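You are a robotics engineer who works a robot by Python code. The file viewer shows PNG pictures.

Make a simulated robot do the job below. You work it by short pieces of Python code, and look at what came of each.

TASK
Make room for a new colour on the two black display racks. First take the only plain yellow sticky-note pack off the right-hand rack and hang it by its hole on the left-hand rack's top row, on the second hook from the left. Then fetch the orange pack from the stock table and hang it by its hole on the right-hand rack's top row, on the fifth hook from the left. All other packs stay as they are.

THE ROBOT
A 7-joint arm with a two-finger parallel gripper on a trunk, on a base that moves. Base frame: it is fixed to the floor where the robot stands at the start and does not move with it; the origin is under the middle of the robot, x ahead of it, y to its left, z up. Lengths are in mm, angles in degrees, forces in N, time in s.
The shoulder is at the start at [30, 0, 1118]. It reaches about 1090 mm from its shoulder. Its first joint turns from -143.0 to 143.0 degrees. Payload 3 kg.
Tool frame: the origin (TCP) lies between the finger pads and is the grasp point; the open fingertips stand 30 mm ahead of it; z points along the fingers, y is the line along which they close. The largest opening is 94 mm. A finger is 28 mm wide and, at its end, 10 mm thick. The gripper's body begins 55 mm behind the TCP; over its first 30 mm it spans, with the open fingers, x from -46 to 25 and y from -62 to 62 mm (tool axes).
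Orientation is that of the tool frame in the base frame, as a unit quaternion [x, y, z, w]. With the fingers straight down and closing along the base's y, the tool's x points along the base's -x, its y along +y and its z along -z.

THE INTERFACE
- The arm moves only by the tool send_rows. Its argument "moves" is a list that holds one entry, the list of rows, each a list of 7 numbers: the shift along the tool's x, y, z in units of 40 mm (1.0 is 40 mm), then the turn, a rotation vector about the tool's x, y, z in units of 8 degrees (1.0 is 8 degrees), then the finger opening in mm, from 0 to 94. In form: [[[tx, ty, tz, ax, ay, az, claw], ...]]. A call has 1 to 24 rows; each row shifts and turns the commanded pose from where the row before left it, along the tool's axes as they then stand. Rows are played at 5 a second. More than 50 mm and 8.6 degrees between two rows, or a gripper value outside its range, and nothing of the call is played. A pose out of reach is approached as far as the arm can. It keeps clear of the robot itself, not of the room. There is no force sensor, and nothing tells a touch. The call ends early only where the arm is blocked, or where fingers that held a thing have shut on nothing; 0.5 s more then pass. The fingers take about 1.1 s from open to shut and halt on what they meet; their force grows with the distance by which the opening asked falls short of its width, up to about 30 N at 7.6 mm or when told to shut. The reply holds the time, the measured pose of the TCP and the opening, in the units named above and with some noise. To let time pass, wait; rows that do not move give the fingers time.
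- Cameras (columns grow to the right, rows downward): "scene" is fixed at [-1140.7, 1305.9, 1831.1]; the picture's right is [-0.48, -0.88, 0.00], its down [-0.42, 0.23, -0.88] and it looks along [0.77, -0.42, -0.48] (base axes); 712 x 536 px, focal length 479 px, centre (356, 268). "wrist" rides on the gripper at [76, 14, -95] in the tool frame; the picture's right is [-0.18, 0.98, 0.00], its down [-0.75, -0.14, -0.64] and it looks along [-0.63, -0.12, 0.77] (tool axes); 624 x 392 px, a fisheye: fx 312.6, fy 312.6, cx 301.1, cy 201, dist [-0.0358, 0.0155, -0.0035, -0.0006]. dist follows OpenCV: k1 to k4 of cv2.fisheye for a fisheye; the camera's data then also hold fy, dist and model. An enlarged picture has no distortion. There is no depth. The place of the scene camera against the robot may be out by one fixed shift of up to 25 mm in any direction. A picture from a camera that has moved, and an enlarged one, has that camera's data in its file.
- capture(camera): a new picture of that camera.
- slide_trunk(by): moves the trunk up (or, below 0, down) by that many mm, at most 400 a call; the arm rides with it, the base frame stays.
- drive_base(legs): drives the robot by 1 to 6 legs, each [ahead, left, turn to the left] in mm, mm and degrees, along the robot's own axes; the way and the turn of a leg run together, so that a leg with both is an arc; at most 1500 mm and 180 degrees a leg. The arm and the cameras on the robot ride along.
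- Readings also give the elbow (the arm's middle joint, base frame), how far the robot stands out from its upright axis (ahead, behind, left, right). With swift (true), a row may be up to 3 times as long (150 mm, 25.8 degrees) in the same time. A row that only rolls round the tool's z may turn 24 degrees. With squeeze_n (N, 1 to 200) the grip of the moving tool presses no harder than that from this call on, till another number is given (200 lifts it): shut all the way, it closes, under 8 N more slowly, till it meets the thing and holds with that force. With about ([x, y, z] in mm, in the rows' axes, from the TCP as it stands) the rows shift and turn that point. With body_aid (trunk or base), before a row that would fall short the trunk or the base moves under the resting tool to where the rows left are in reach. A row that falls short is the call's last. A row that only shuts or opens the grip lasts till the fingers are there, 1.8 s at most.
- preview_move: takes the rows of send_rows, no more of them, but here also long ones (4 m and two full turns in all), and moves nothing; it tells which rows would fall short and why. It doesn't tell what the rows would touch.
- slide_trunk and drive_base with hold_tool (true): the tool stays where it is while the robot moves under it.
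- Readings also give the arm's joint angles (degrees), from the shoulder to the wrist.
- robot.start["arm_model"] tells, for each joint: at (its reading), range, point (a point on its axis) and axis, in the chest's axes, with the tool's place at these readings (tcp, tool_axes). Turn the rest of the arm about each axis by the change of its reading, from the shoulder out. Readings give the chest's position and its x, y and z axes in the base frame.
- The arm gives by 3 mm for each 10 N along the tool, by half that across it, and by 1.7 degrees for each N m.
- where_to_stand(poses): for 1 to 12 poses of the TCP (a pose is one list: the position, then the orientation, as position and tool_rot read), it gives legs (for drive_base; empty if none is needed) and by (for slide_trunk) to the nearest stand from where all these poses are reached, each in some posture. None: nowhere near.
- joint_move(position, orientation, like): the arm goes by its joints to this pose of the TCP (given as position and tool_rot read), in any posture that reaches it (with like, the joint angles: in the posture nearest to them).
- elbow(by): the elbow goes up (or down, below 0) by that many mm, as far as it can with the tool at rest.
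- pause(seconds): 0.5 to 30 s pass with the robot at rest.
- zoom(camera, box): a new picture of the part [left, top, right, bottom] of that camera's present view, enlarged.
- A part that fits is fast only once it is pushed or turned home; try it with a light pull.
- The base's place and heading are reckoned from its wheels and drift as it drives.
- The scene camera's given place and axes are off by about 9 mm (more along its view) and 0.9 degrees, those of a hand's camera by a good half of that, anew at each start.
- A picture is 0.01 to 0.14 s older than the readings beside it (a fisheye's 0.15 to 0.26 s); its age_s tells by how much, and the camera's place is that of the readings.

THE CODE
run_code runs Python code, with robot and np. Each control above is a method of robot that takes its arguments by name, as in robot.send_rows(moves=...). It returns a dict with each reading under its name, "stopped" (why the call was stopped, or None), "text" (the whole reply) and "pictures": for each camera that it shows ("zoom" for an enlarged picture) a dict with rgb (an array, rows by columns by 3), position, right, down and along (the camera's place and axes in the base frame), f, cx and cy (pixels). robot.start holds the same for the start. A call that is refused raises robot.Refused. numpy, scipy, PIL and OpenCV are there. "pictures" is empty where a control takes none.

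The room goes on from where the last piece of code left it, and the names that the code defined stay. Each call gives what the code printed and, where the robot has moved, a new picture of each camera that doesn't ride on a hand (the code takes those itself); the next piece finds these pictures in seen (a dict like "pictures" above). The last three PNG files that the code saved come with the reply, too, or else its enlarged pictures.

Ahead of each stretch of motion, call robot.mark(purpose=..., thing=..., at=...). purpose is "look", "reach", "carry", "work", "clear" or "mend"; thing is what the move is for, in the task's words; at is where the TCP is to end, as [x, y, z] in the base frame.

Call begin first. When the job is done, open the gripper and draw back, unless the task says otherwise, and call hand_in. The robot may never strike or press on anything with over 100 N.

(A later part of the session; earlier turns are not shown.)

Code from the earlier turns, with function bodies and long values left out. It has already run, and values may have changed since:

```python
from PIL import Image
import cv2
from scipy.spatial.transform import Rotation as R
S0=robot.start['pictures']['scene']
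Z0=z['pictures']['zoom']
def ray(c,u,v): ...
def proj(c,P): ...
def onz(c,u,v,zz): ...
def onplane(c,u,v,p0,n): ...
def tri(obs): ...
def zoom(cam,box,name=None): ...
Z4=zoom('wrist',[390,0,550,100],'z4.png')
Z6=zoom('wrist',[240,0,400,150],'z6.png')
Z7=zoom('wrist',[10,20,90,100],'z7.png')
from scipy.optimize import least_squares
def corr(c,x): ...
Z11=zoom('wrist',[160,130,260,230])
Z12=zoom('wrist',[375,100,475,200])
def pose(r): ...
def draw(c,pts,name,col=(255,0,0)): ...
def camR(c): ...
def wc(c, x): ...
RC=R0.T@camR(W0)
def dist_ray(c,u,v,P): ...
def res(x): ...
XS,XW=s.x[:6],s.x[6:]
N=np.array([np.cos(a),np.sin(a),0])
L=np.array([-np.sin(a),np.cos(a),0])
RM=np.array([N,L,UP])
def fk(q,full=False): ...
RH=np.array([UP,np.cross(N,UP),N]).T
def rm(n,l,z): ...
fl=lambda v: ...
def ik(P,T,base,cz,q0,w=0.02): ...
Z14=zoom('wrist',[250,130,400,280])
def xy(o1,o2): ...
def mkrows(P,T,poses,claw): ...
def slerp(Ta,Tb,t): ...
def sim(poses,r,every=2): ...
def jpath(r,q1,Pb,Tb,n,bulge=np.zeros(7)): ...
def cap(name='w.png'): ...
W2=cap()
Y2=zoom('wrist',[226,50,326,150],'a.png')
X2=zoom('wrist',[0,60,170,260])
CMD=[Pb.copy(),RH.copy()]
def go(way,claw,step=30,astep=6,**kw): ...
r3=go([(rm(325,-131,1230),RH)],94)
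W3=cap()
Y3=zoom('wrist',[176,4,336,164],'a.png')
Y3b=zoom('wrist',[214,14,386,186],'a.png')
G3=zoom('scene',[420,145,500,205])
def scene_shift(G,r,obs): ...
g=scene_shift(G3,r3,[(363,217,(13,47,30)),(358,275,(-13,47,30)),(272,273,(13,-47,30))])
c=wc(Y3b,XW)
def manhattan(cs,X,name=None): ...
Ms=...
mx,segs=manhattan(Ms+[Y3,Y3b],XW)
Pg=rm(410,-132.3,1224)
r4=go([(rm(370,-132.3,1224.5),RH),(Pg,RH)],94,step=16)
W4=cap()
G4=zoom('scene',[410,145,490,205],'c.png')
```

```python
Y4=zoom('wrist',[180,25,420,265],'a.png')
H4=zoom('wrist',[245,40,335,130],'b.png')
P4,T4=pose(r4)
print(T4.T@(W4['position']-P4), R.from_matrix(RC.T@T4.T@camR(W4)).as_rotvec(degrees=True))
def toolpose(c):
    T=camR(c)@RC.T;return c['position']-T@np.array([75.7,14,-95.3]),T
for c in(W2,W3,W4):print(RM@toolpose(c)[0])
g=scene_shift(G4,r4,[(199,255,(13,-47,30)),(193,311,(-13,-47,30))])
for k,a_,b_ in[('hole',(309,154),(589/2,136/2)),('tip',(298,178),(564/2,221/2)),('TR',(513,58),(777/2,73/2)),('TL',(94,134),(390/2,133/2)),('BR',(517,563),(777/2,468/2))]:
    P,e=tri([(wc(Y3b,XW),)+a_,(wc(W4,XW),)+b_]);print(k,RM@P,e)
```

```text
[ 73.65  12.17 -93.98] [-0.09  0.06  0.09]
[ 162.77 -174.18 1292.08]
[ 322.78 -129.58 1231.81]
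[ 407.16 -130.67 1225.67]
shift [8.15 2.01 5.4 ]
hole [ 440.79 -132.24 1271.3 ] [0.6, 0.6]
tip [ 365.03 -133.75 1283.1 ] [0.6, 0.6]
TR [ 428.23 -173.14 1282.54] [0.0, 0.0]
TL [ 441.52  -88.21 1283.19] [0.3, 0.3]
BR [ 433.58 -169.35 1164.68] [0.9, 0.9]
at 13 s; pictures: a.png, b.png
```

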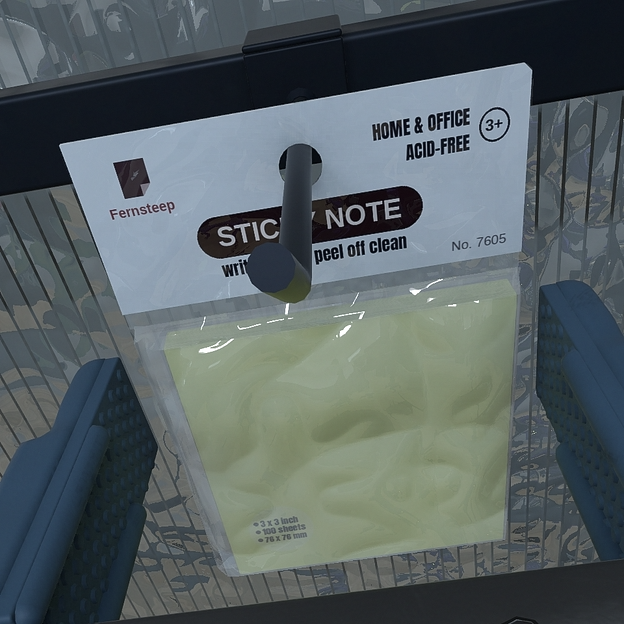

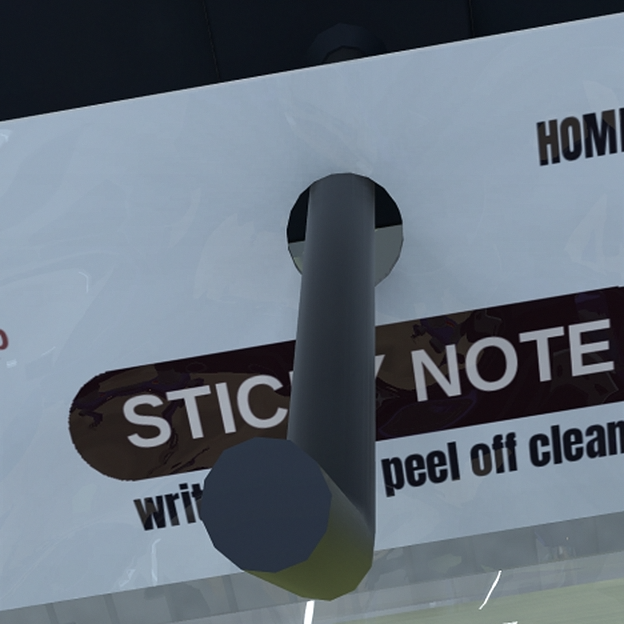

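```python
def tc(c):
    P,T=toolpose(c);c=wc(c,XW);c['position']=T.T@(c['position']-P)
    for k in('right','down','along'):c[k]=T.T@c[k]
    return c
c=tc(Y4);print(c['position'])
for zz in(20,23,26):
    A=np.array([onz(c,u,v,zz+dz) for u,v,dz in[(59,144,0),(532,61,0),(300,165,0),(122,315,0),(520,251,0),(163,335,-5),(513,279,-5),(239,574,-5),(504,540,-5)]]);print(A,np.linalg.norm(A[0]-A[1]),np.linalg.norm(A[3]-A[4]))
c=tc(H4);A=np.array([onz(c,u,v,23) for u,v in[(287,233),(403,229),(342,173),(308,190),(375,190)]]);print(A)
for zz in(-42,-45,-48):print(onz(c,266,504,zz),np.linalg.norm(onz(c,202,504,zz)-onz(c,331,504,zz)))
```

```text
[  81.88   12.59 -103.15]
[[ 59.55 -36.87  20.  ]
 [ 57.04  42.37  20.  ]
 [ 48.56   2.99  20.  ]
 [ 27.14 -38.09  20.  ]
 [ 25.81  40.68  20.  ]
 [ 23.75 -29.65  15.  ]
 [ 22.88  38.29  15.  ]
 [-47.96 -33.27  15.  ]
 [-47.59  36.    15.  ]] 79.27073296203982 78.77842984140281
[[ 59.   -38.07  23.  ]
 [ 56.44  43.09  23.  ]
 [ 47.74   2.75  23.  ]
 [ 25.81 -39.33  23.  ]
 [ 24.44  41.36  23.  ]
 [ 22.28 -30.73  18.  ]
 [ 21.38  38.94  18.  ]
 [-51.25 -34.44  18.  ]
 [-50.88  36.6   18.  ]] 81.20174153023727 80.69744607007499
[[ 58.46 -39.28  26.  ]
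 [ 55.83  43.82  26.  ]
 [ 46.93   2.52  26.  ]
 [ 24.47 -40.56  26.  ]
 [ 23.08  42.04  26.  ]
 [ 20.8  -31.8   21.  ]
 [ 19.88  39.59  21.  ]
 [-54.55 -35.6   21.  ]
 [-54.17  37.19  21.  ]] 83.13275009843473 82.61646229874712
[[48.32 -1.   23.  ]
 [47.13  6.65 23.  ]
 [51.28  3.36 23.  ]
 [50.68  0.95 23.  ]
 [49.86  5.28 23.  ]]
[ 56.82   3.24 -42.  ] 4.600497115494451
[ 58.05   3.7  -45.  ] 4.374814390049127
[ 59.28   4.16 -48.  ] 4.149131664603803
at 13 s; pictures: none, as the robot has not moved
```

```python
robot.mark(purpose='reach',thing='plain yellow sticky-note pack',at=fl(Pg))
r5=robot.send_rows(moves=[[[0,0,0,0,0,0,60]]],squeeze_n=14);print(r5['text'])
W5=cap(None)
Y5=zoom('wrist',[180,25,420,265],'a.png')
H5=zoom('wrist',[245,40,335,130],'b.png')
G5=zoom('scene',[410,145,490,205],'c.png')
print(RM@toolpose(W5)[0])
```

```text
t: 14.4
position: [421.5, 68.5, 1227.9]
tool_rot: [0.688, 0.167, 0.686, -0.168]
gripper_width: 84.2
joint angles: [-72.9, 18.7, 13.4, 21.3, 24.7, -20.7, 152.5]
elbow: [131.3, -183.8, 1399.3]
joints allow a turn about the tool's z of: [20.0, -330.0]
trunk travel left (down, up): [-210.0, 180.0]
robot x, y, heading: [-126.4, -539.0, -0.5]
stands out: [596.0, 298.0, 668.0, 267.0]
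chest position: [-126.4, -530.5, 1202.4]
chest axes: [[1.0, -0.0077, -0.0017], [0.0076, 1.0, -0.0041], [0.0018, 0.0041, 1.0]]
[ 406.66 -131.97 1227.08]
at 14 s; pictures: scene, a.png, b.png, c.png
```

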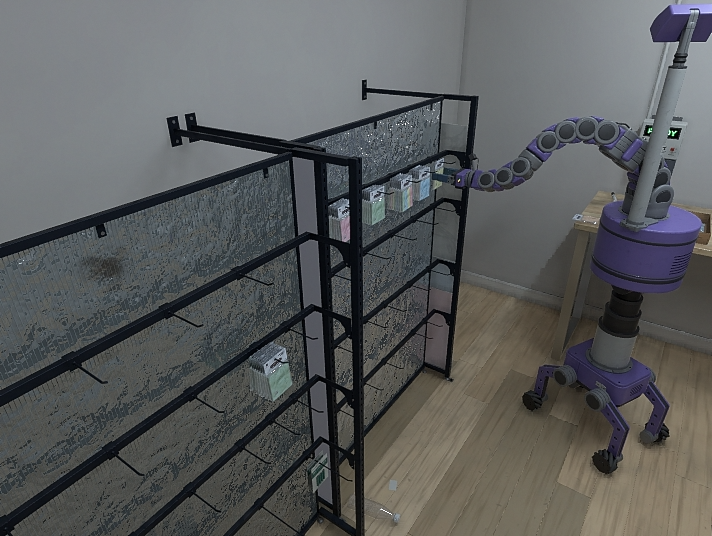

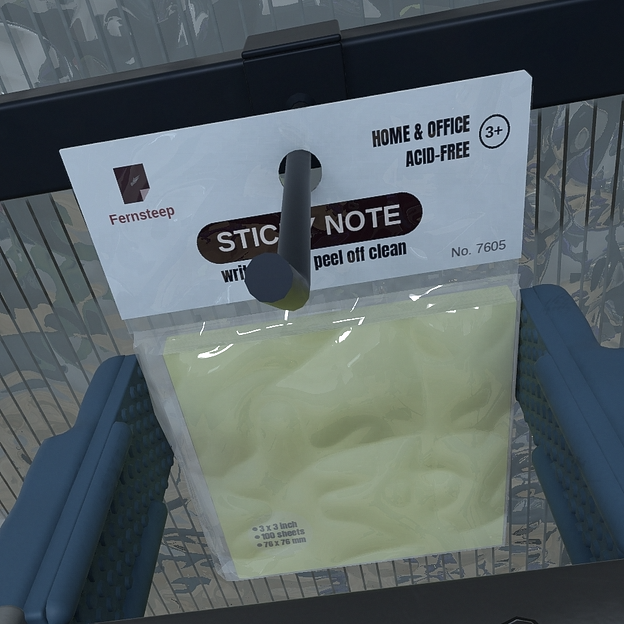

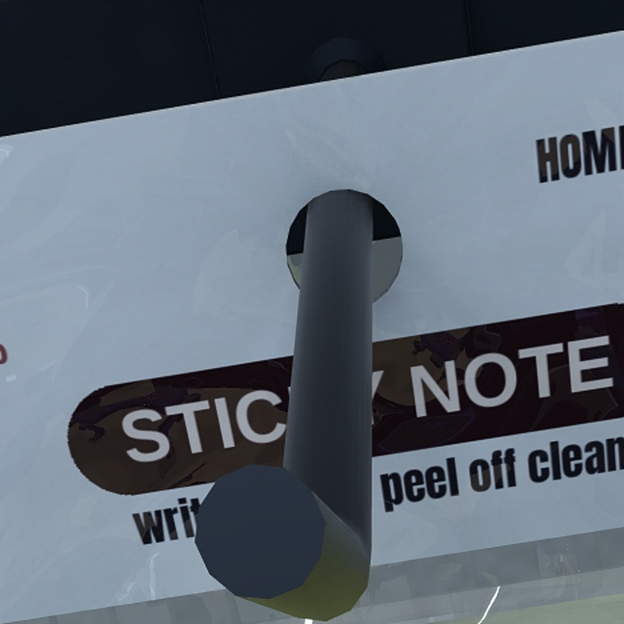

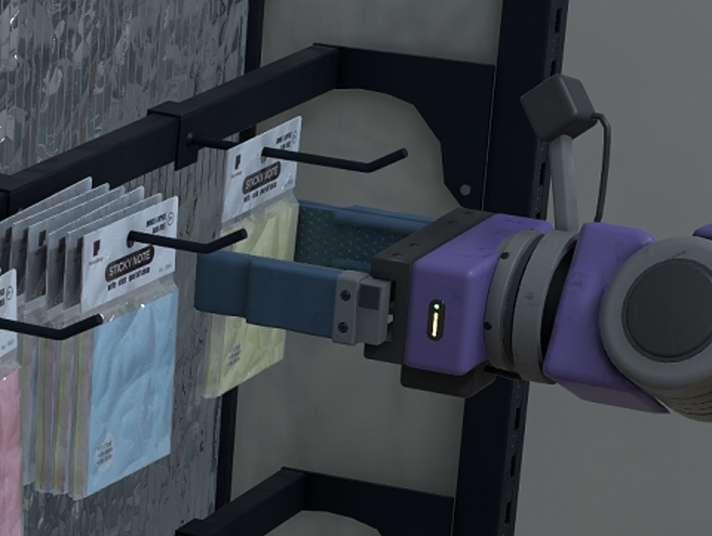

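```python
c=tc(H5);print('hole',onz(c,344,248,27.5),'tip',onz(c,261,531,-40))
robot.mark(purpose='carry',thing='plain yellow sticky-note pack',at=fl(Pg+rm(-190,0,20)))
r6=go([(Pg+rm(-6,0,1.4),RH),(Pg+rm(-46,-0.5,2.2),RH)],60,step=10.5)
W6=cap(None);print(RM@toolpose(W6)[0])
H6=zoom('wrist',[245,20,335,110],'b.png')
G6=zoom('scene',[410,145,490,205],'c.png')
```

```text
hole [45.42  2.19 27.5 ] tip [ 55.01   2.51 -40.  ]
stopped None t 15.8 at [ 360.39 -132.93 1228.  ] err [-3.61 -0.13  1.8 ] [0.04 0.16 0.13] grip 83.6 q [-73.4, 16.7, 13.6, 24.7, 24.2, -23.8, 153.5]
[ 360.49 -132.36 1227.33]
at 16 s; pictures: scene, b.png, c.png
```

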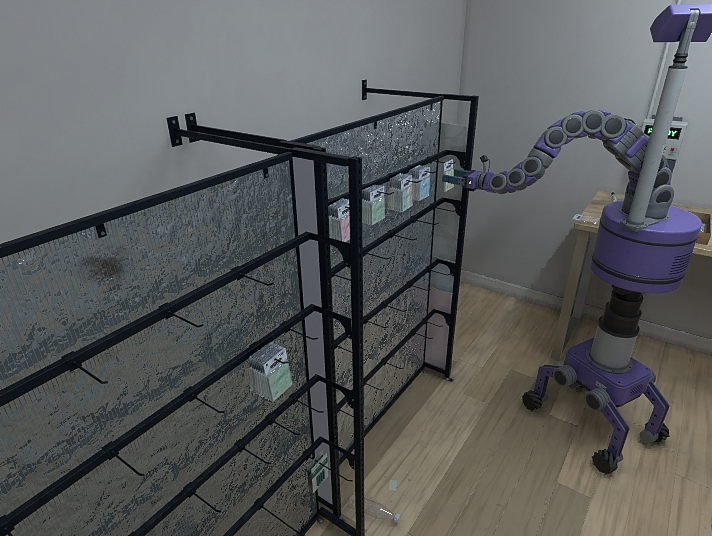

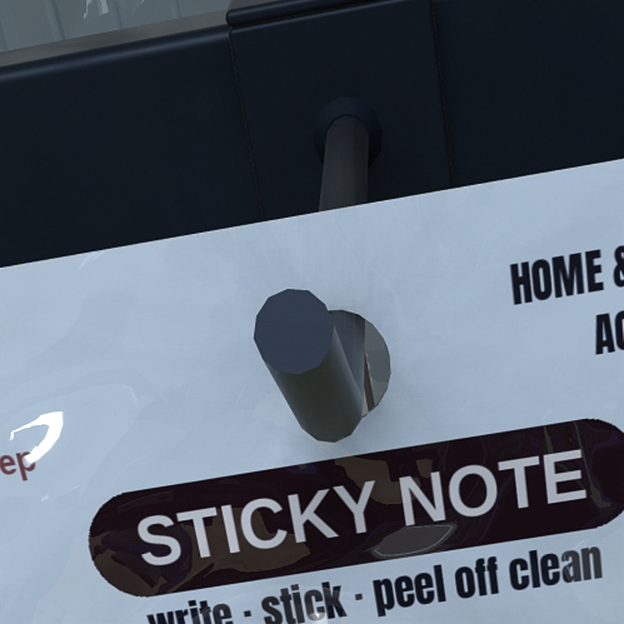

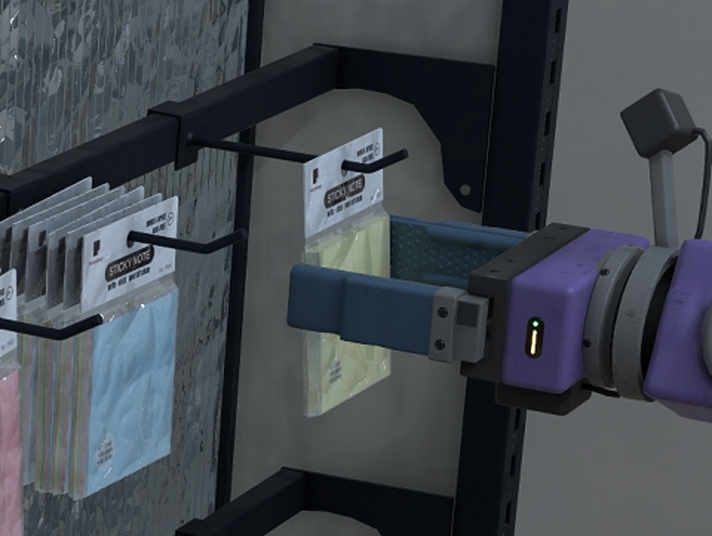

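```python
Y6=zoom('wrist',[180,25,420,265],'a.png')
c=tc(Y5)
MOD=np.array([onz(c,u,v,27.5+dz) for u,v,dz in[(59,150,0),(532,68,0),(300,171,0),(122,319,0),(520,258,0),(163,340,-5),(513,286,-5),(238,579,-5),(503,545,-5)]]);print(MOD)
sift=cv2.SIFT_create(contrastThreshold=0.015)
gray=lambda c:cv2.cvtColor(c['rgb'],cv2.COLOR_RGB2GRAY)
m=np.zeros((624,624),np.uint8);cv2.fillPoly(m,[np.array([(70,156),(525,78),(514,252),(127,311)])],255);cv2.fillPoly(m,[np.array([(270,140),(330,140),(325,320),(235,320)])],0);cv2.rectangle(m,(245,515),(315,555),255,-1)
k0,d0=sift.detectAndCompute(gray(Y5),m)
HOLE0=MOD[2].copy()
X0=np.array([onz(c,*k.pt,27.5 if k.pt[1]<400 else 22.5) for k in k0])-HOLE0
def packpose(Y):
    c=tc(Y);k1,d1=sift.detectAndCompute(gray(Y),None)
    ms=[a for a,b in cv2.BFMatcher().knnMatch(d0,d1,k=2) if a.distance<0.75*b.distance]
    X=X0[[a.queryIdx for a in ms]];U=np.array([k1[a.trainIdx].pt for a in ms])
    f=lambda x:(np.array([proj(c,p_) for p_ in R.from_rotvec(np.radians(x[3:])).apply(X)+x[:3]])-U).ravel()
    s=least_squares(f,np.r_[HOLE0,0,0,0],loss='soft_l1');s=least_squares(f,s.x,loss='cauchy')
    print('hole in tool',s.x[:3],'turn',s.x[3:],len(ms),int((X[:,0]<-50).sum()),np.median(abs(s.fun)).round(2));return s.x
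packpose(Y4);x6=packpose(Y6)
c=tc(H6)
for zz in(3,6,9):print(onz(c,294,331,zz),np.linalg.norm(onz(c,254,331,zz)-onz(c,335,331,zz)))
c=tc(H5)
for zz in(-43,-40,-37):print(onz(c,261,531,zz),np.linalg.norm(onz(c,196,531,zz)-onz(c,326,531,zz)))
```

```text
[[ 57.23 -40.31  27.5 ]
 [ 54.48  44.2   27.5 ]
 [ 45.49   2.19  27.5 ]
 [ 22.91 -41.53  27.5 ]
 [ 20.92  42.39  27.5 ]
 [ 18.93 -32.73  22.5 ]
 [ 17.63  39.92  22.5 ]
 [-58.22 -37.02  22.5 ]
 [-57.73  37.21  22.5 ]]
hole in tool [46.32  2.39 28.26] turn [ 0.18  0.21 -0.13] 245 33 0.07
hole in tool [45.49  1.6  33.28] turn [-2.92 -7.56 -0.84] 202 22 0.19
[55.92  1.86  3.  ] 4.776252133094599
[55.18  1.56  6.  ] 4.911232469187796
[54.45  1.26  9.  ] 5.046212805280999
[ 56.29   2.99 -43.  ] 4.607048073630889
[ 55.01   2.51 -40.  ] 4.836809230672411
[ 53.73   2.03 -37.  ] 5.066570387713935
at 16 s; pictures: a.png
```

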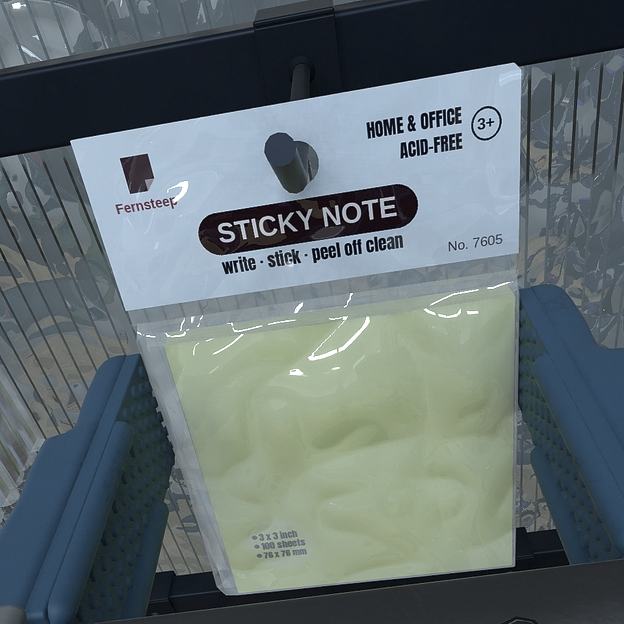

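```python
Pq=CMD[0].copy()
r7=go([(Pq+rm(-2,0,2.0),RH),(Pq+rm(-9,0,2.6),RH),(Pq+rm(-14,0,4.6),RH)],60,step=4,squeeze_n=24)
W7=cap(None);print(RM@toolpose(W7)[0])
H7=zoom('wrist',[245,20,335,110],'b.png')
G7=zoom('scene',[410,145,490,205],'c.png')
Y7=zoom('wrist',[180,25,420,265],'a.png');x7=packpose(Y7)
```

```text
stopped None t 17.3 at [ 346.48 -132.87 1231.3 ] err [-3.52 -0.07  0.5 ] [-0.04  0.18  0.2 ] grip 83.6 q [-73.8, 16.0, 13.8, 25.6, 24.5, -24.5, 153.1]
[ 346.06 -134.16 1231.75]
hole in tool [45.49  1.59 33.26] turn [-2.86 -7.53 -0.86] 198 21 0.19
at 17 s; pictures: scene, b.png, c.png, a.png
```

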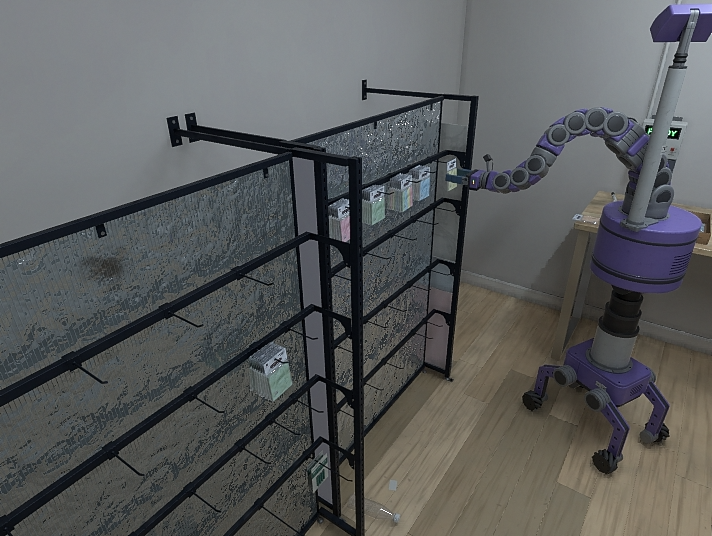

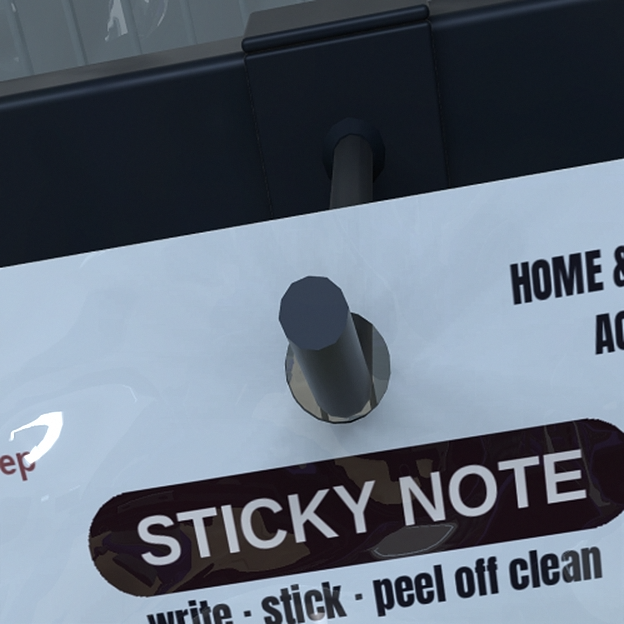

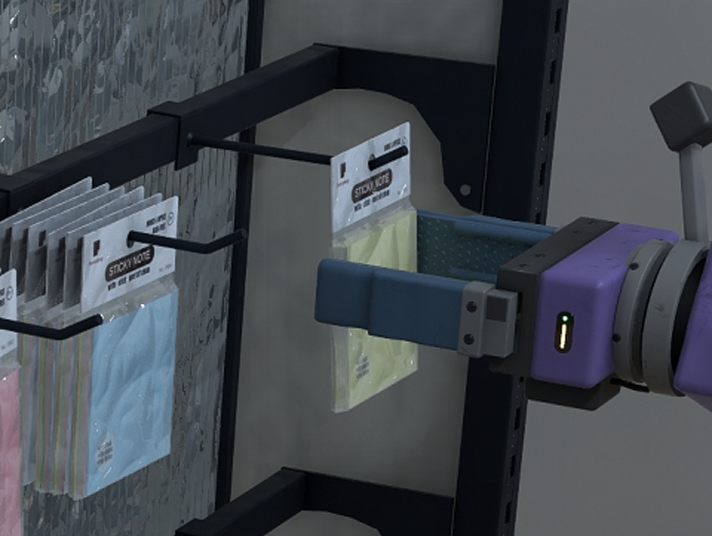

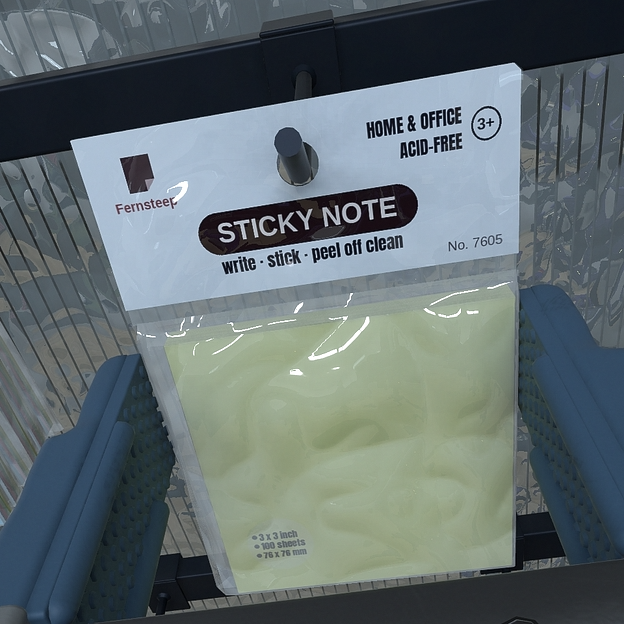

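```python
t7=onz(tc(H7),314,312,20.3);print(t7)
for nm,u,v,ll in[('blue',522,185,15),('multi',451,228,165),('green',329,279,330)]:print(nm,RM@onz(wc(Z0,XS),u,v,1288+ll*0.02))
Pq=CMD[0].copy();dz=t7[0]-x7[0]
robot.mark(purpose='carry',thing='plain yellow sticky-note pack',at=fl(rm(190,-125,1245)))
r8=go([(Pq+rm(-4.3*k,0,dz*k/3),RH) for k in(1,2,3,4,5)]+[(Pq+rm(-32,0,dz*2.1),RH),(Pq+rm(-55,0,dz*2.3),RH),(rm(190,-125,1245),RH)],60,step=30)
W8=cap();print(r8['text'])
Y8=zoom('wrist',[180,25,420,265]);x8=packpose(Y8)
H8=zoom('wrist',[255,4,335,84],'b.png')
X8=zoom('wrist',[0,130,150,392]);draw(X8,[],'a.png')
```

```text
[52.61  1.72 20.3 ]
blue [ 350.63   31.6  1288.3 ]
multi [ 341.29  178.9  1291.3 ]
green [ 354.67  348.31 1294.6 ]
stopped None t 20.6 at [ 186.1 -125.1 1247.8] err [-3.9 -0.1  2.8] [ 0.18  0.04 -0.05] grip 83.6 q [-82.4, 10.8, 16.3, 33.9, 31.8, -33.1, 153.8]
t: 20.6
position: [222.7, -26.2, 1247.8]
tool_rot: [0.688, 0.165, 0.687, -0.167]
gripper_width: 83.6
joint angles: [-82.4, 10.8, 16.3, 33.9, 31.8, -33.1, 153.8]
elbow: [35.8, -238.9, 1454.2]
joints allow a turn about the tool's z of: [40.0, -40.0]
trunk travel left (down, up): [-210.0, 180.0]
robot x, y, heading: [-126.5, -538.9, -0.5]
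stands out: [398.0, 298.0, 572.0, 267.0]
chest position: [-125.9, -531.3, 1203.2]
chest axes: [[1.0, -0.0076, -0.001], [0.0076, 1.0, -0.0033], [0.001, 0.0032, 1.0]]
hole in tool [45.45  1.58 33.38] turn [-3.12 -7.67 -0.92] 200 23 0.22
at 21 s; pictures: scene, w.png, b.png, a.png
```

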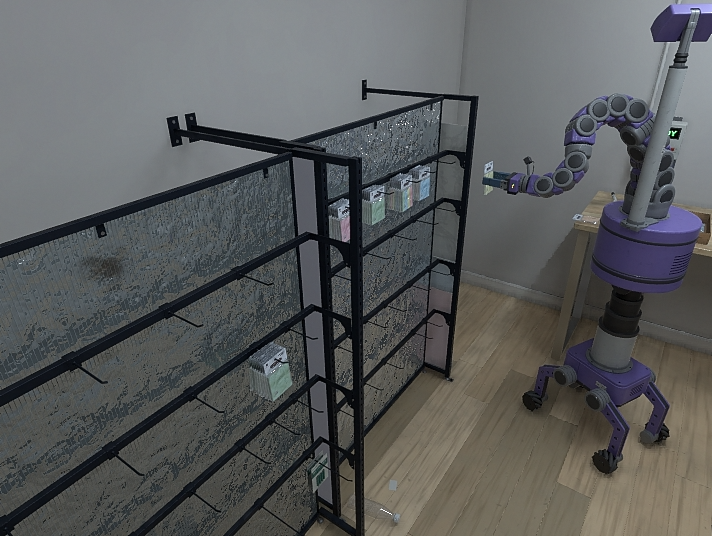

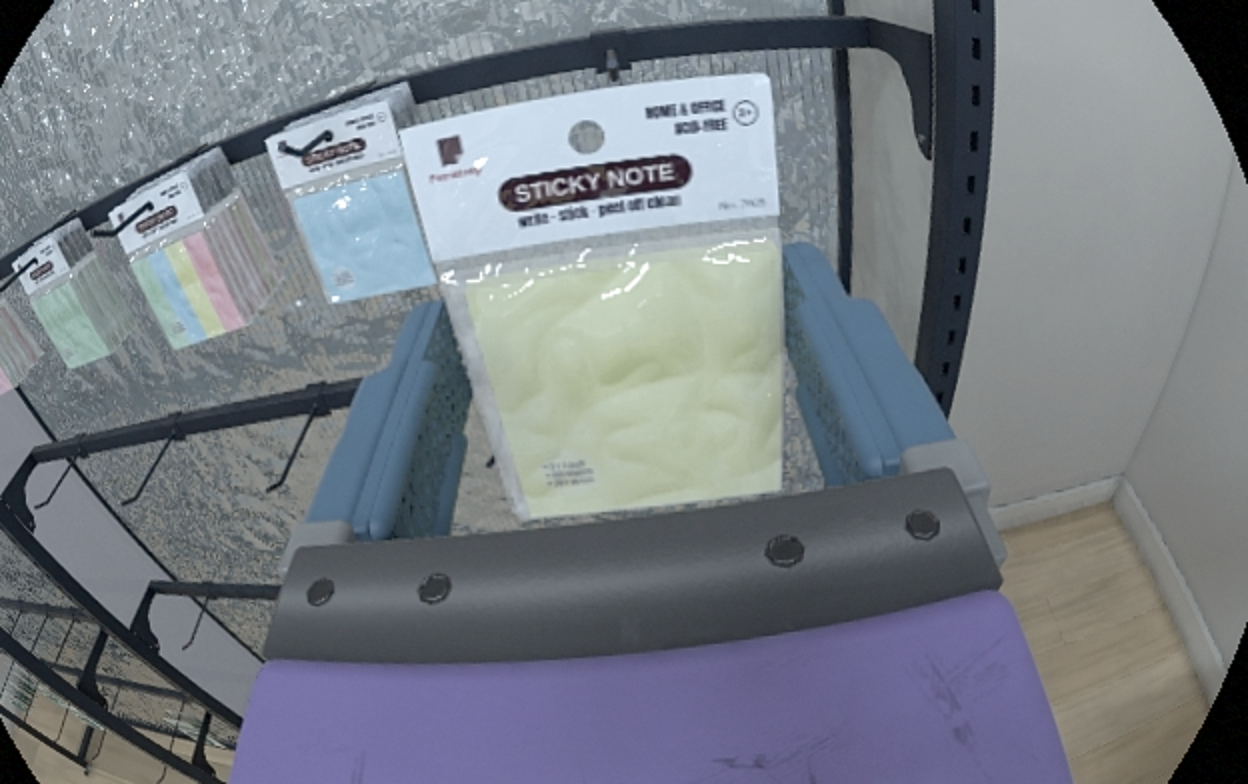

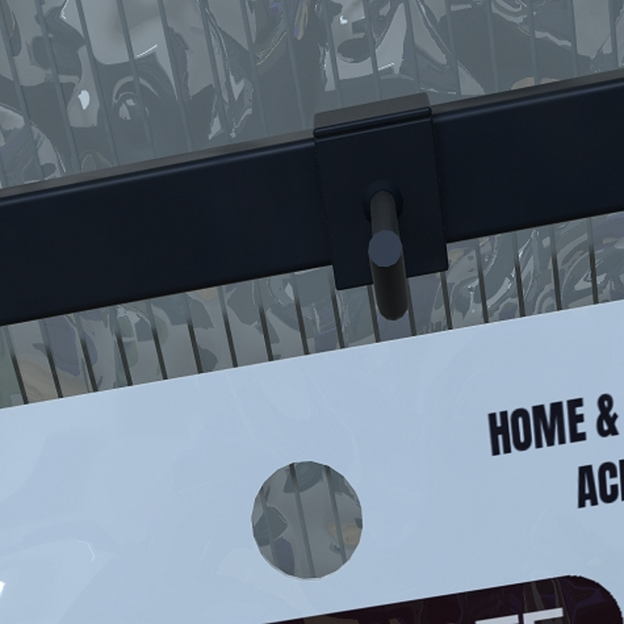

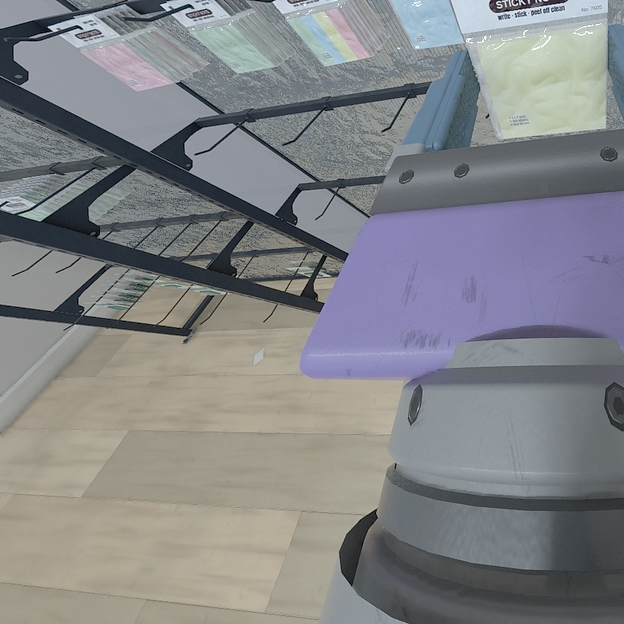

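```python
print('far foot',RM@onz(wc(X8,XW),187,340,5))
print('near post',RM@xy((wc(X8,XW),0,240),(wc(S0,XS),363,300)),RM@xy((wc(X8,XW),300,310),(wc(S0,XS),363,300)))
print('base goal in X8',proj(wc(X8,XW),rm(-450,1100,0)),proj(wc(X8,XW),rm(-800,1400,0)))
print('tip5',RM@onplane(wc(H8,XW),385,248,rm(366.5,0,0),N),'root',RM@onplane(wc(H8,XW),383,202,rm(474.5,0,0),N))
print('tip5 near',RM@onplane(wc(H7,XW),314,312,rm(366.5,0,0),N),'root',RM@onplane(wc(H7,XW),353,153,rm(474.5,0,0),N))
X9=zoom('wrist',[0,200,60,300]);draw(X9,[],'a.png')
X10=zoom('wrist',[0,130,40,392]);draw(X10,[],'b.png')
Z15=zoom('scene',[0,330,130,428]);draw(Z15,[],'c.png')
```

```text
far foot [ 224.4  1794.77    5.  ]
near post [ 223.66  724.83 1112.66] [ 228.38  717.79 1107.33]
base goal in X8 [121.95 739.11] [-355.05 1352.58]
tip5 [ 366.5  -133.14 1285.84] root [ 474.5  -132.35 1276.83]
tip5 near [ 366.5  -135.95 1284.28] root [ 474.5  -134.58 1274.65]
at 21 s; pictures: a.png, b.png, c.png
```

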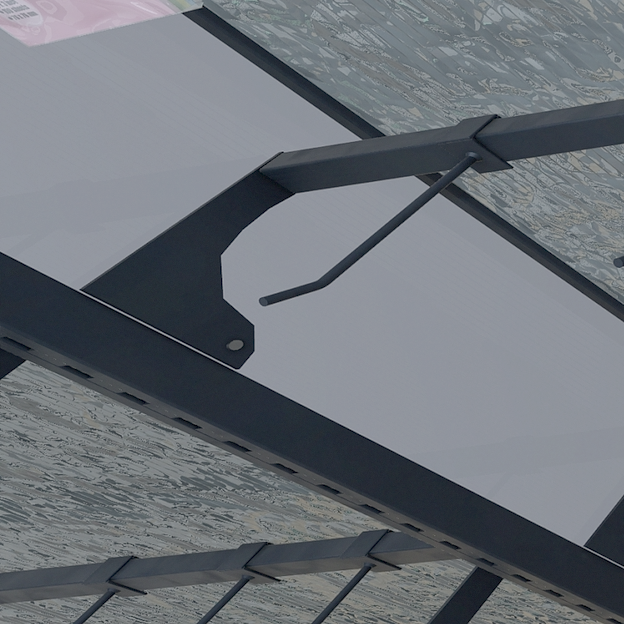

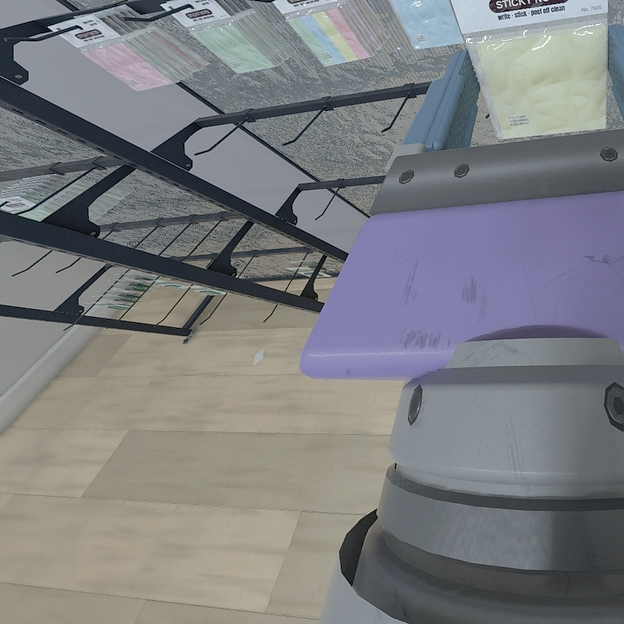

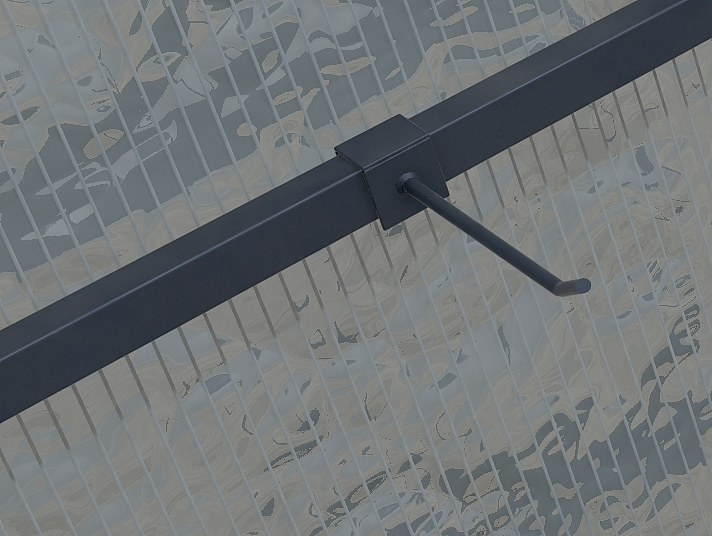

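```python
def legs(ds,hd):
    Rb=R.from_euler('z',hd,degrees=True).as_matrix();return [fl((Rb.T@rm(a_,b_,0))[:2])+[0.] for a_,b_ in ds]
robot.mark(purpose='carry',thing='plain yellow sticky-note pack',at=fl(rm(76,1385,1247)))
r9=robot.drive_base(legs=legs([(-110,740),(0,770)],-0.45));print(r9['text'])
W9=cap();print(RM@toolpose(W9)[0],RM@toolpose(W9)[1])
Y9=zoom('wrist',[180,25,420,265]);x9=packpose(Y9)
X11=zoom('wrist',[40,0,330,200]);draw(X11,[],'a.png')
```

```text
t: 28.7
position: [-575.6, 1274.7, 1248.4]
tool_rot: [0.687, 0.17, 0.685, -0.173]
gripper_width: 83.6
joint angles: [-82.1, 10.7, 16.3, 34.1, 31.7, -33.2, 154.0]
elbow: [-755.4, 1057.2, 1452.0]
trunk travel left (down, up): [-210.0, 180.0]
robot x, y, heading: [-916.1, 761.1, 0.5]
stands out: [398.0, 301.0, 570.0, 258.0]
chest position: [-915.4, 765.4, 1203.5]
chest axes: [[1.0, 0.0092, -0.0009], [-0.0092, 1.0, -0.0037], [0.0009, 0.0037, 1.0]]
[  71.3  1397.   1247.42] [[ 0.    0.01  1.  ]
 [-0.   -1.    0.01]
 [ 1.   -0.   -0.  ]]
hole in tool [45.44  1.5  33.3 ] turn [-3.1  -7.61 -1.04] 187 24 0.2
at 29 s; pictures: scene, w.png, a.png
```

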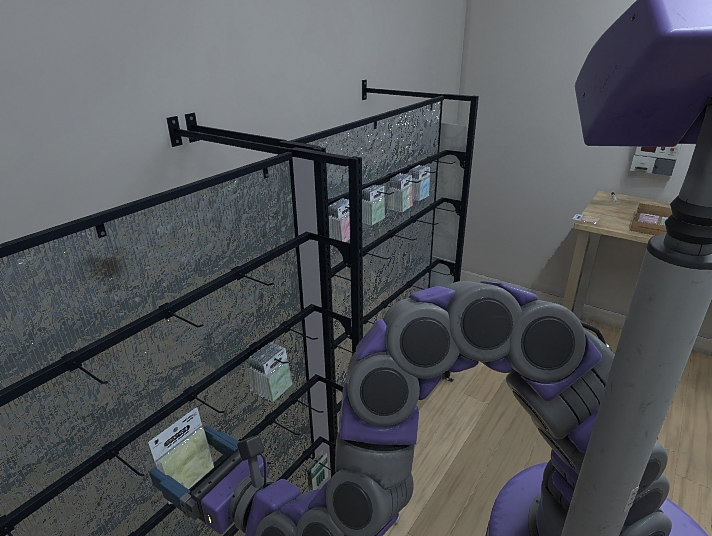

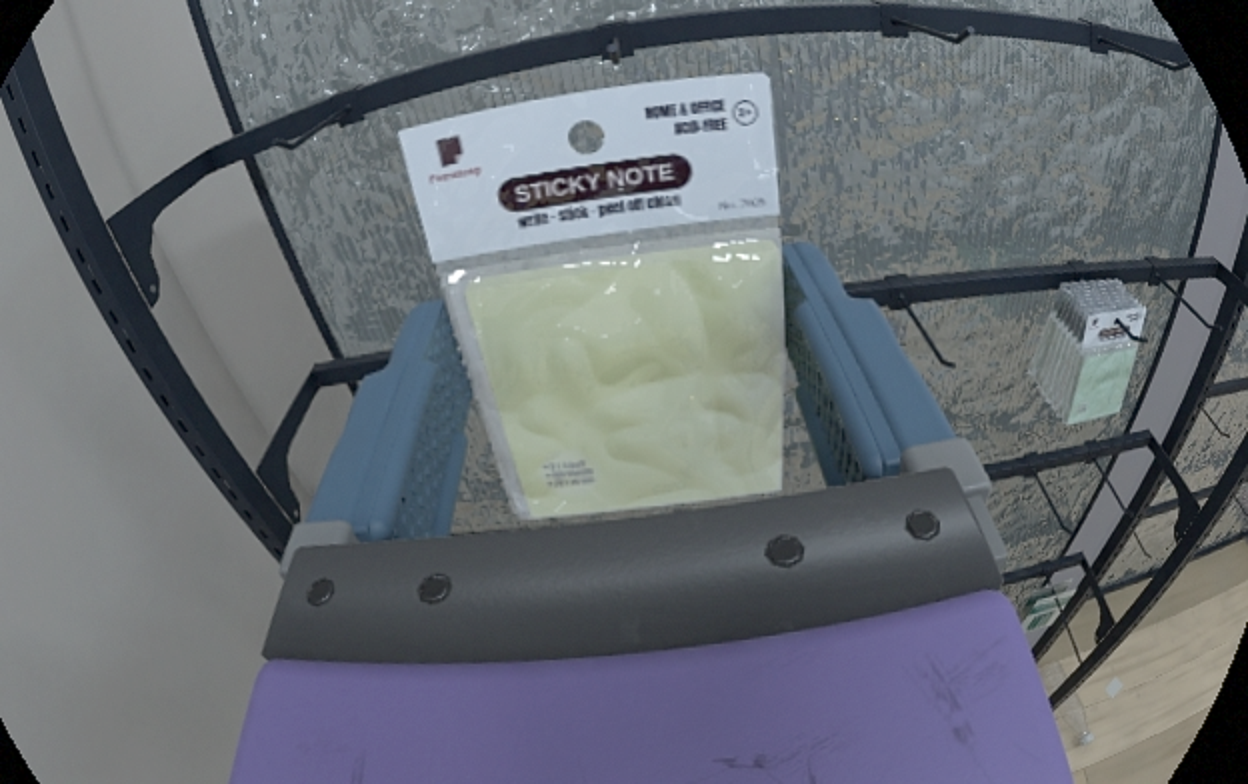

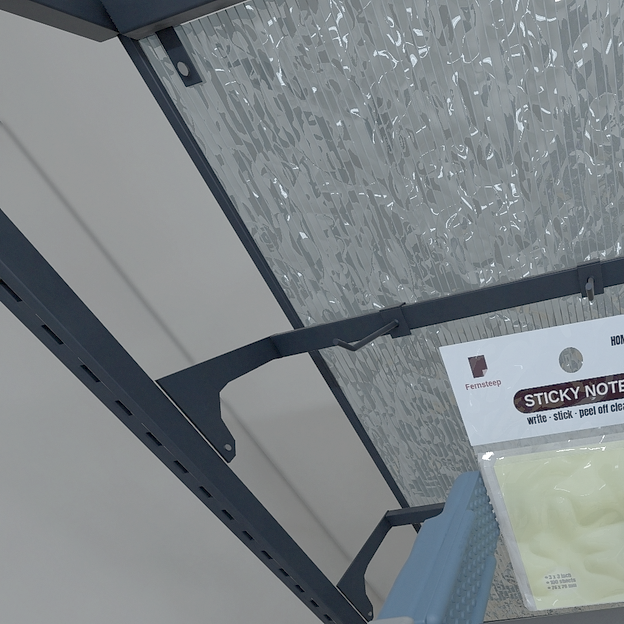

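```python
H9=zoom('wrist',[262,2,338,78]);draw(H9,[],'a.png')
G9=zoom('scene',[60,340,220,460]);draw(G9,[],'b.png')
Ms=[zoom('wrist',b_) for b_ in([380,4,520,130],[450,100,600,250],[60,20,200,150],[10,100,160,270])]
mx,_=manhattan(Ms+[X11],XW)
```

```text
room-axes turn that squares the picture [-0.37  0.42 -0.08] 86 [13 35 38] 0.05591407232935017
at 29 s; pictures: a.png, b.png
```

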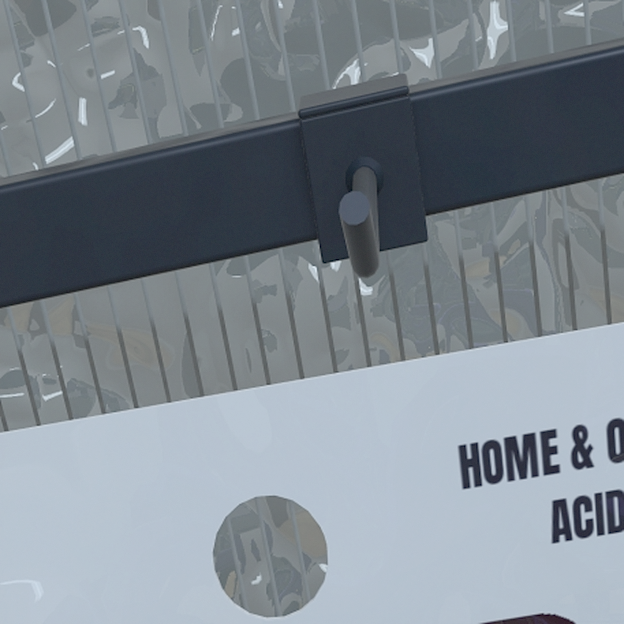

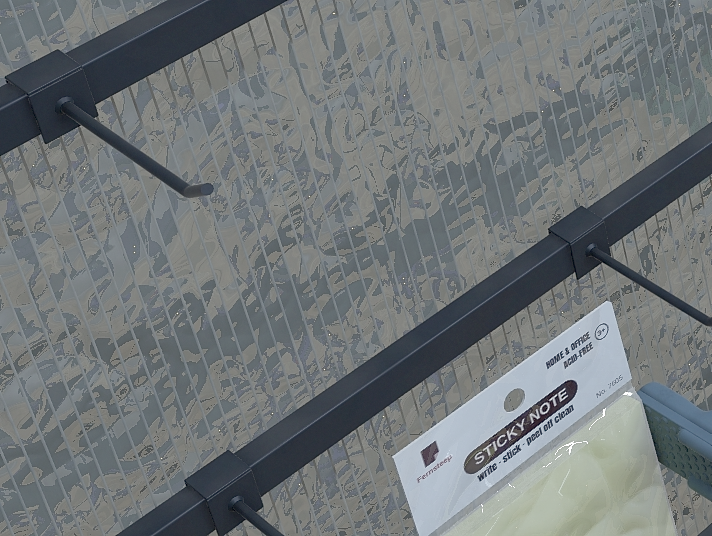

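```python
P9,T9=toolpose(W9);hole=P9+T9@x9[:3];print('hole',RM@hole, 'check',onz(tc(H9),270.5,556,33.3))
g=wc(G9,XS);e=dist_ray(g,514,400,hole);print(RM@e);g['position']=g['position']+e
Rp=R.from_rotvec(np.radians(x9[3:]))
print([proj(g,P9+T9@(Rp.apply(MOD[i]-HOLE0)+x9[:3])) for i in(0,1)],'seen (392,457),(609,300)')
for k,a_,b_ in[('root',(365,177),(66,105)),('bend',(366,263),(189,191)),('tip',(354,208),(210,188))]:
    P,e=tri([(wc(H9,XW),)+a_,(g,)+b_]);print(k,RM@P,e,T9.T@(P-P9))
# size check on the clip (same part as on the right rack)
def ang(c,a_,b_):return np.arccos(ray(c,*a_)[1]@ray(c,*b_)[1])
d8=np.linalg.norm(rm(474.5,-132.4,1270)-wc(H8,XW)['position'])
print('clip width',d8*ang(H8,(337,289),(448,270)),'dist now',d8*ang(H8,(337,289),(448,270))/ang(H9,(323,263),(427,242)),RM@wc(H9,XW)['position'])
```

```text
hole [ 104.72 1395.81 1292.77] check [45.46  1.5  33.3 ]
[  4.65 -11.72  10.05]
[array([388.54, 455.99]), array([611.61, 303.69])] seen (392,457),(609,300)
root [ 401.01 1392.68 1278.12] [1.5, 1.5] [ 31.54   8.98 329.54]
bend [ 311.89 1392.44 1277.2 ] [1.2, 1.2] [ 30.4    7.93 240.42]
tip [ 293.52 1392.22 1287.5 ] [0.8, 0.8] [ 40.65   7.84 222.03]
clip width 21.616381301367433 dist now 443.85923633732017 [ -31.46 1382.61 1329.51]
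at 29 s; pictures: none, as the robot has not moved
```

```python
def tmove(steps,claw,**kw):
    rows=[]
    for s_ in steps:
        s_=list(s_)+[0]*(6-len(s_));rows.append(fl(np.array(s_[:3])/40)+fl(np.array(s_[3:6])/8)+[float(s_[6]) if len(s_)>6 else float(claw)])
    r=robot.send_rows(moves=[rows],**kw)
    print('stopped',r['stopped'],'t',r['t'],'at',RM@pose(r)[0],'grip',r['gripper_width'],'q',r['joint angles']);return r
robot.mark(purpose='carry',thing='plain yellow sticky-note pack',at=fl(rm(330,1392,1232)))
D=np.array([3.1,10.8,154])
r10=tmove([D*k for k in(.12,.2,.22,.2,.16,.1)],60)
W10=cap(None);print(RM@toolpose(W10)[0])
H10=zoom('wrist',[255,12,335,92]);draw(H10,[],'a.png')
G10=zoom('scene',[60,345,170,428]);draw(G10,[],'b.png')
```

```text
stopped None t 31.0 at [ 226.32 1389.4  1249.7 ] grip 83.6 q [-73.0, 15.1, 13.1, 26.2, 25.8, -24.5, 152.5]
[ 225.74 1389.01 1249.38]
at 31 s; pictures: scene, a.png, b.png
```

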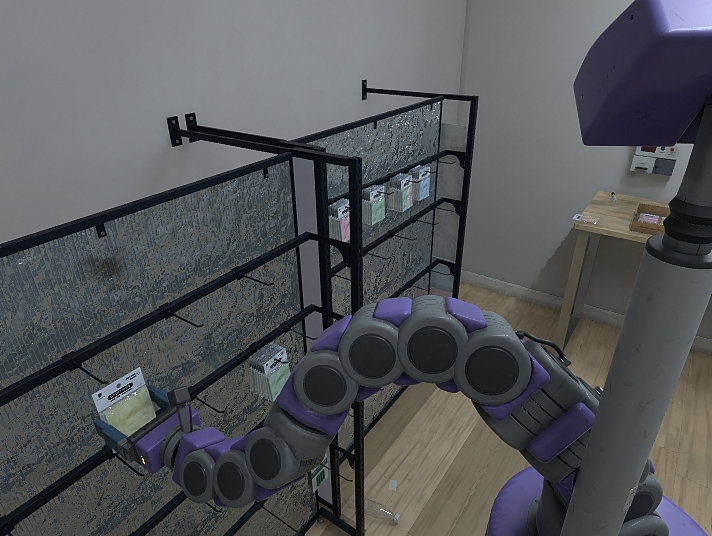

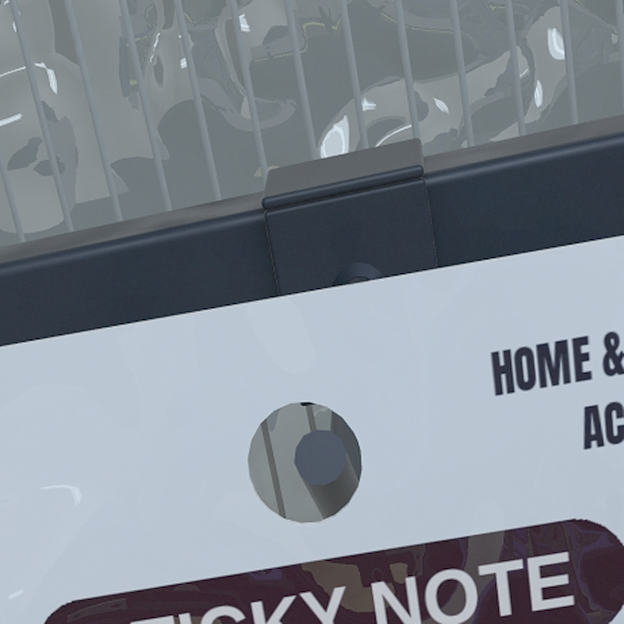

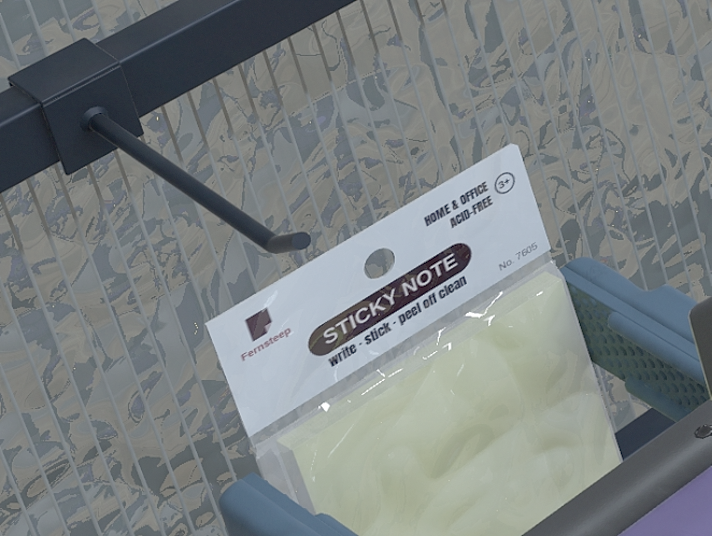

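```python
def hookrel(W,H,G,xh,gh,obs):
    P,T=toolpose(W);hole=P+T@xh[:3];g=wc(G,XS);e=dist_ray(g,*gh,hole);g['position']=g['position']+e;out={}
    for k,a_,b_ in obs:
        Q,e=tri([(wc(H,XW),)+a_,(g,)+b_]);out[k]=T.T@(Q-hole);print(k,RM@Q,e,'from hole',out[k])
    return out,g
o,g=hookrel(W10,H10,G10,x9,(379,263),[('tip',(320,457),(303,240)),('root',(358,288),(94,120))])
D=o['tip']-np.array([-1.9,0,4.])
assert 22<D[2]<42
r11=tmove([D*k for k in(.3,.3,.25,.15)],60)
W11=cap(None);print(RM@toolpose(W11)[0])
H11=zoom('wrist',[255,12,335,92]);draw(H11,[],'a.png')
G11=zoom('scene',[60,345,170,428]);draw(G11,[],'b.png')
```

```text
tip [ 294.85 1389.9  1285.47] [0.2, 0.2] from hole [-9.23 -1.39 35.76]
root [ 401.95 1390.71 1276.71] [0.6, 0.6] from hole [-17.79  -0.39 142.86]
stopped None t 32.1 at [ 256.62 1391.47 1240.9 ] grip 83.7 q [-72.7, 16.6, 13.2, 24.0, 25.1, -22.8, 152.4]
[ 257.16 1392.22 1240.17]
at 32 s; pictures: scene, a.png, b.png
```

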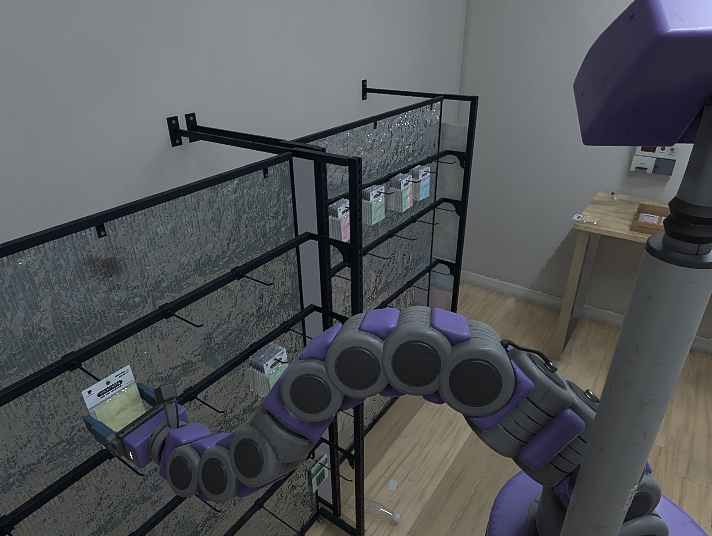

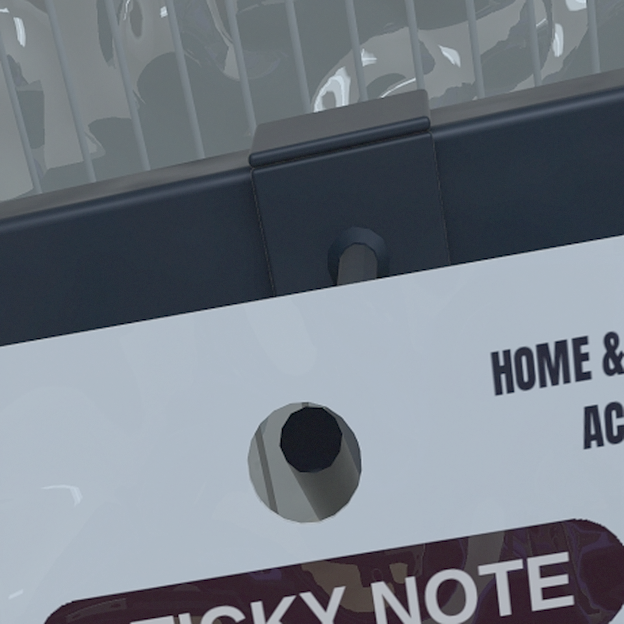

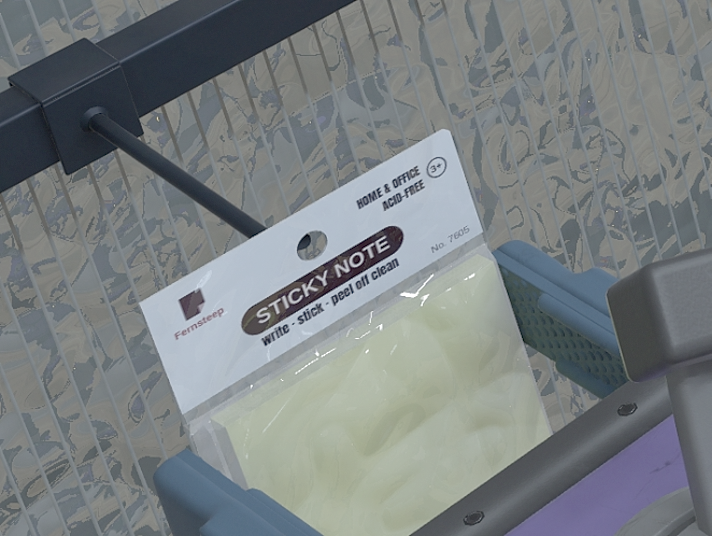

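```python
print(onz(tc(H11),311,439,37.3)-x9[:3])
r12=tmove([(0.5,0.3,3),(-0.8,0,3),(-1.65,0,3),(-1.65,0,3)],60)
W12=cap(None);print(RM@toolpose(W12)[0])
H12=zoom('wrist',[255,12,335,92]);draw(H12,[],'a.png')
G12=zoom('scene',[60,345,170,428]);draw(G12,[],'b.png')
x12=packpose(zoom('wrist',[180,25,420,265]))
```

```text
[0.39 0.38 4.  ]
stopped None t 33.4 at [ 269.64 1391.87 1237.7 ] grip 83.7 q [-72.5, 17.2, 13.2, 23.2, 24.8, -22.1, 152.4]
[ 269.03 1389.92 1238.11]
hole in tool [45.48  1.43 33.17] turn [-2.64 -7.39 -0.99] 208 22 0.2
at 33 s; pictures: scene, a.png, b.png
```

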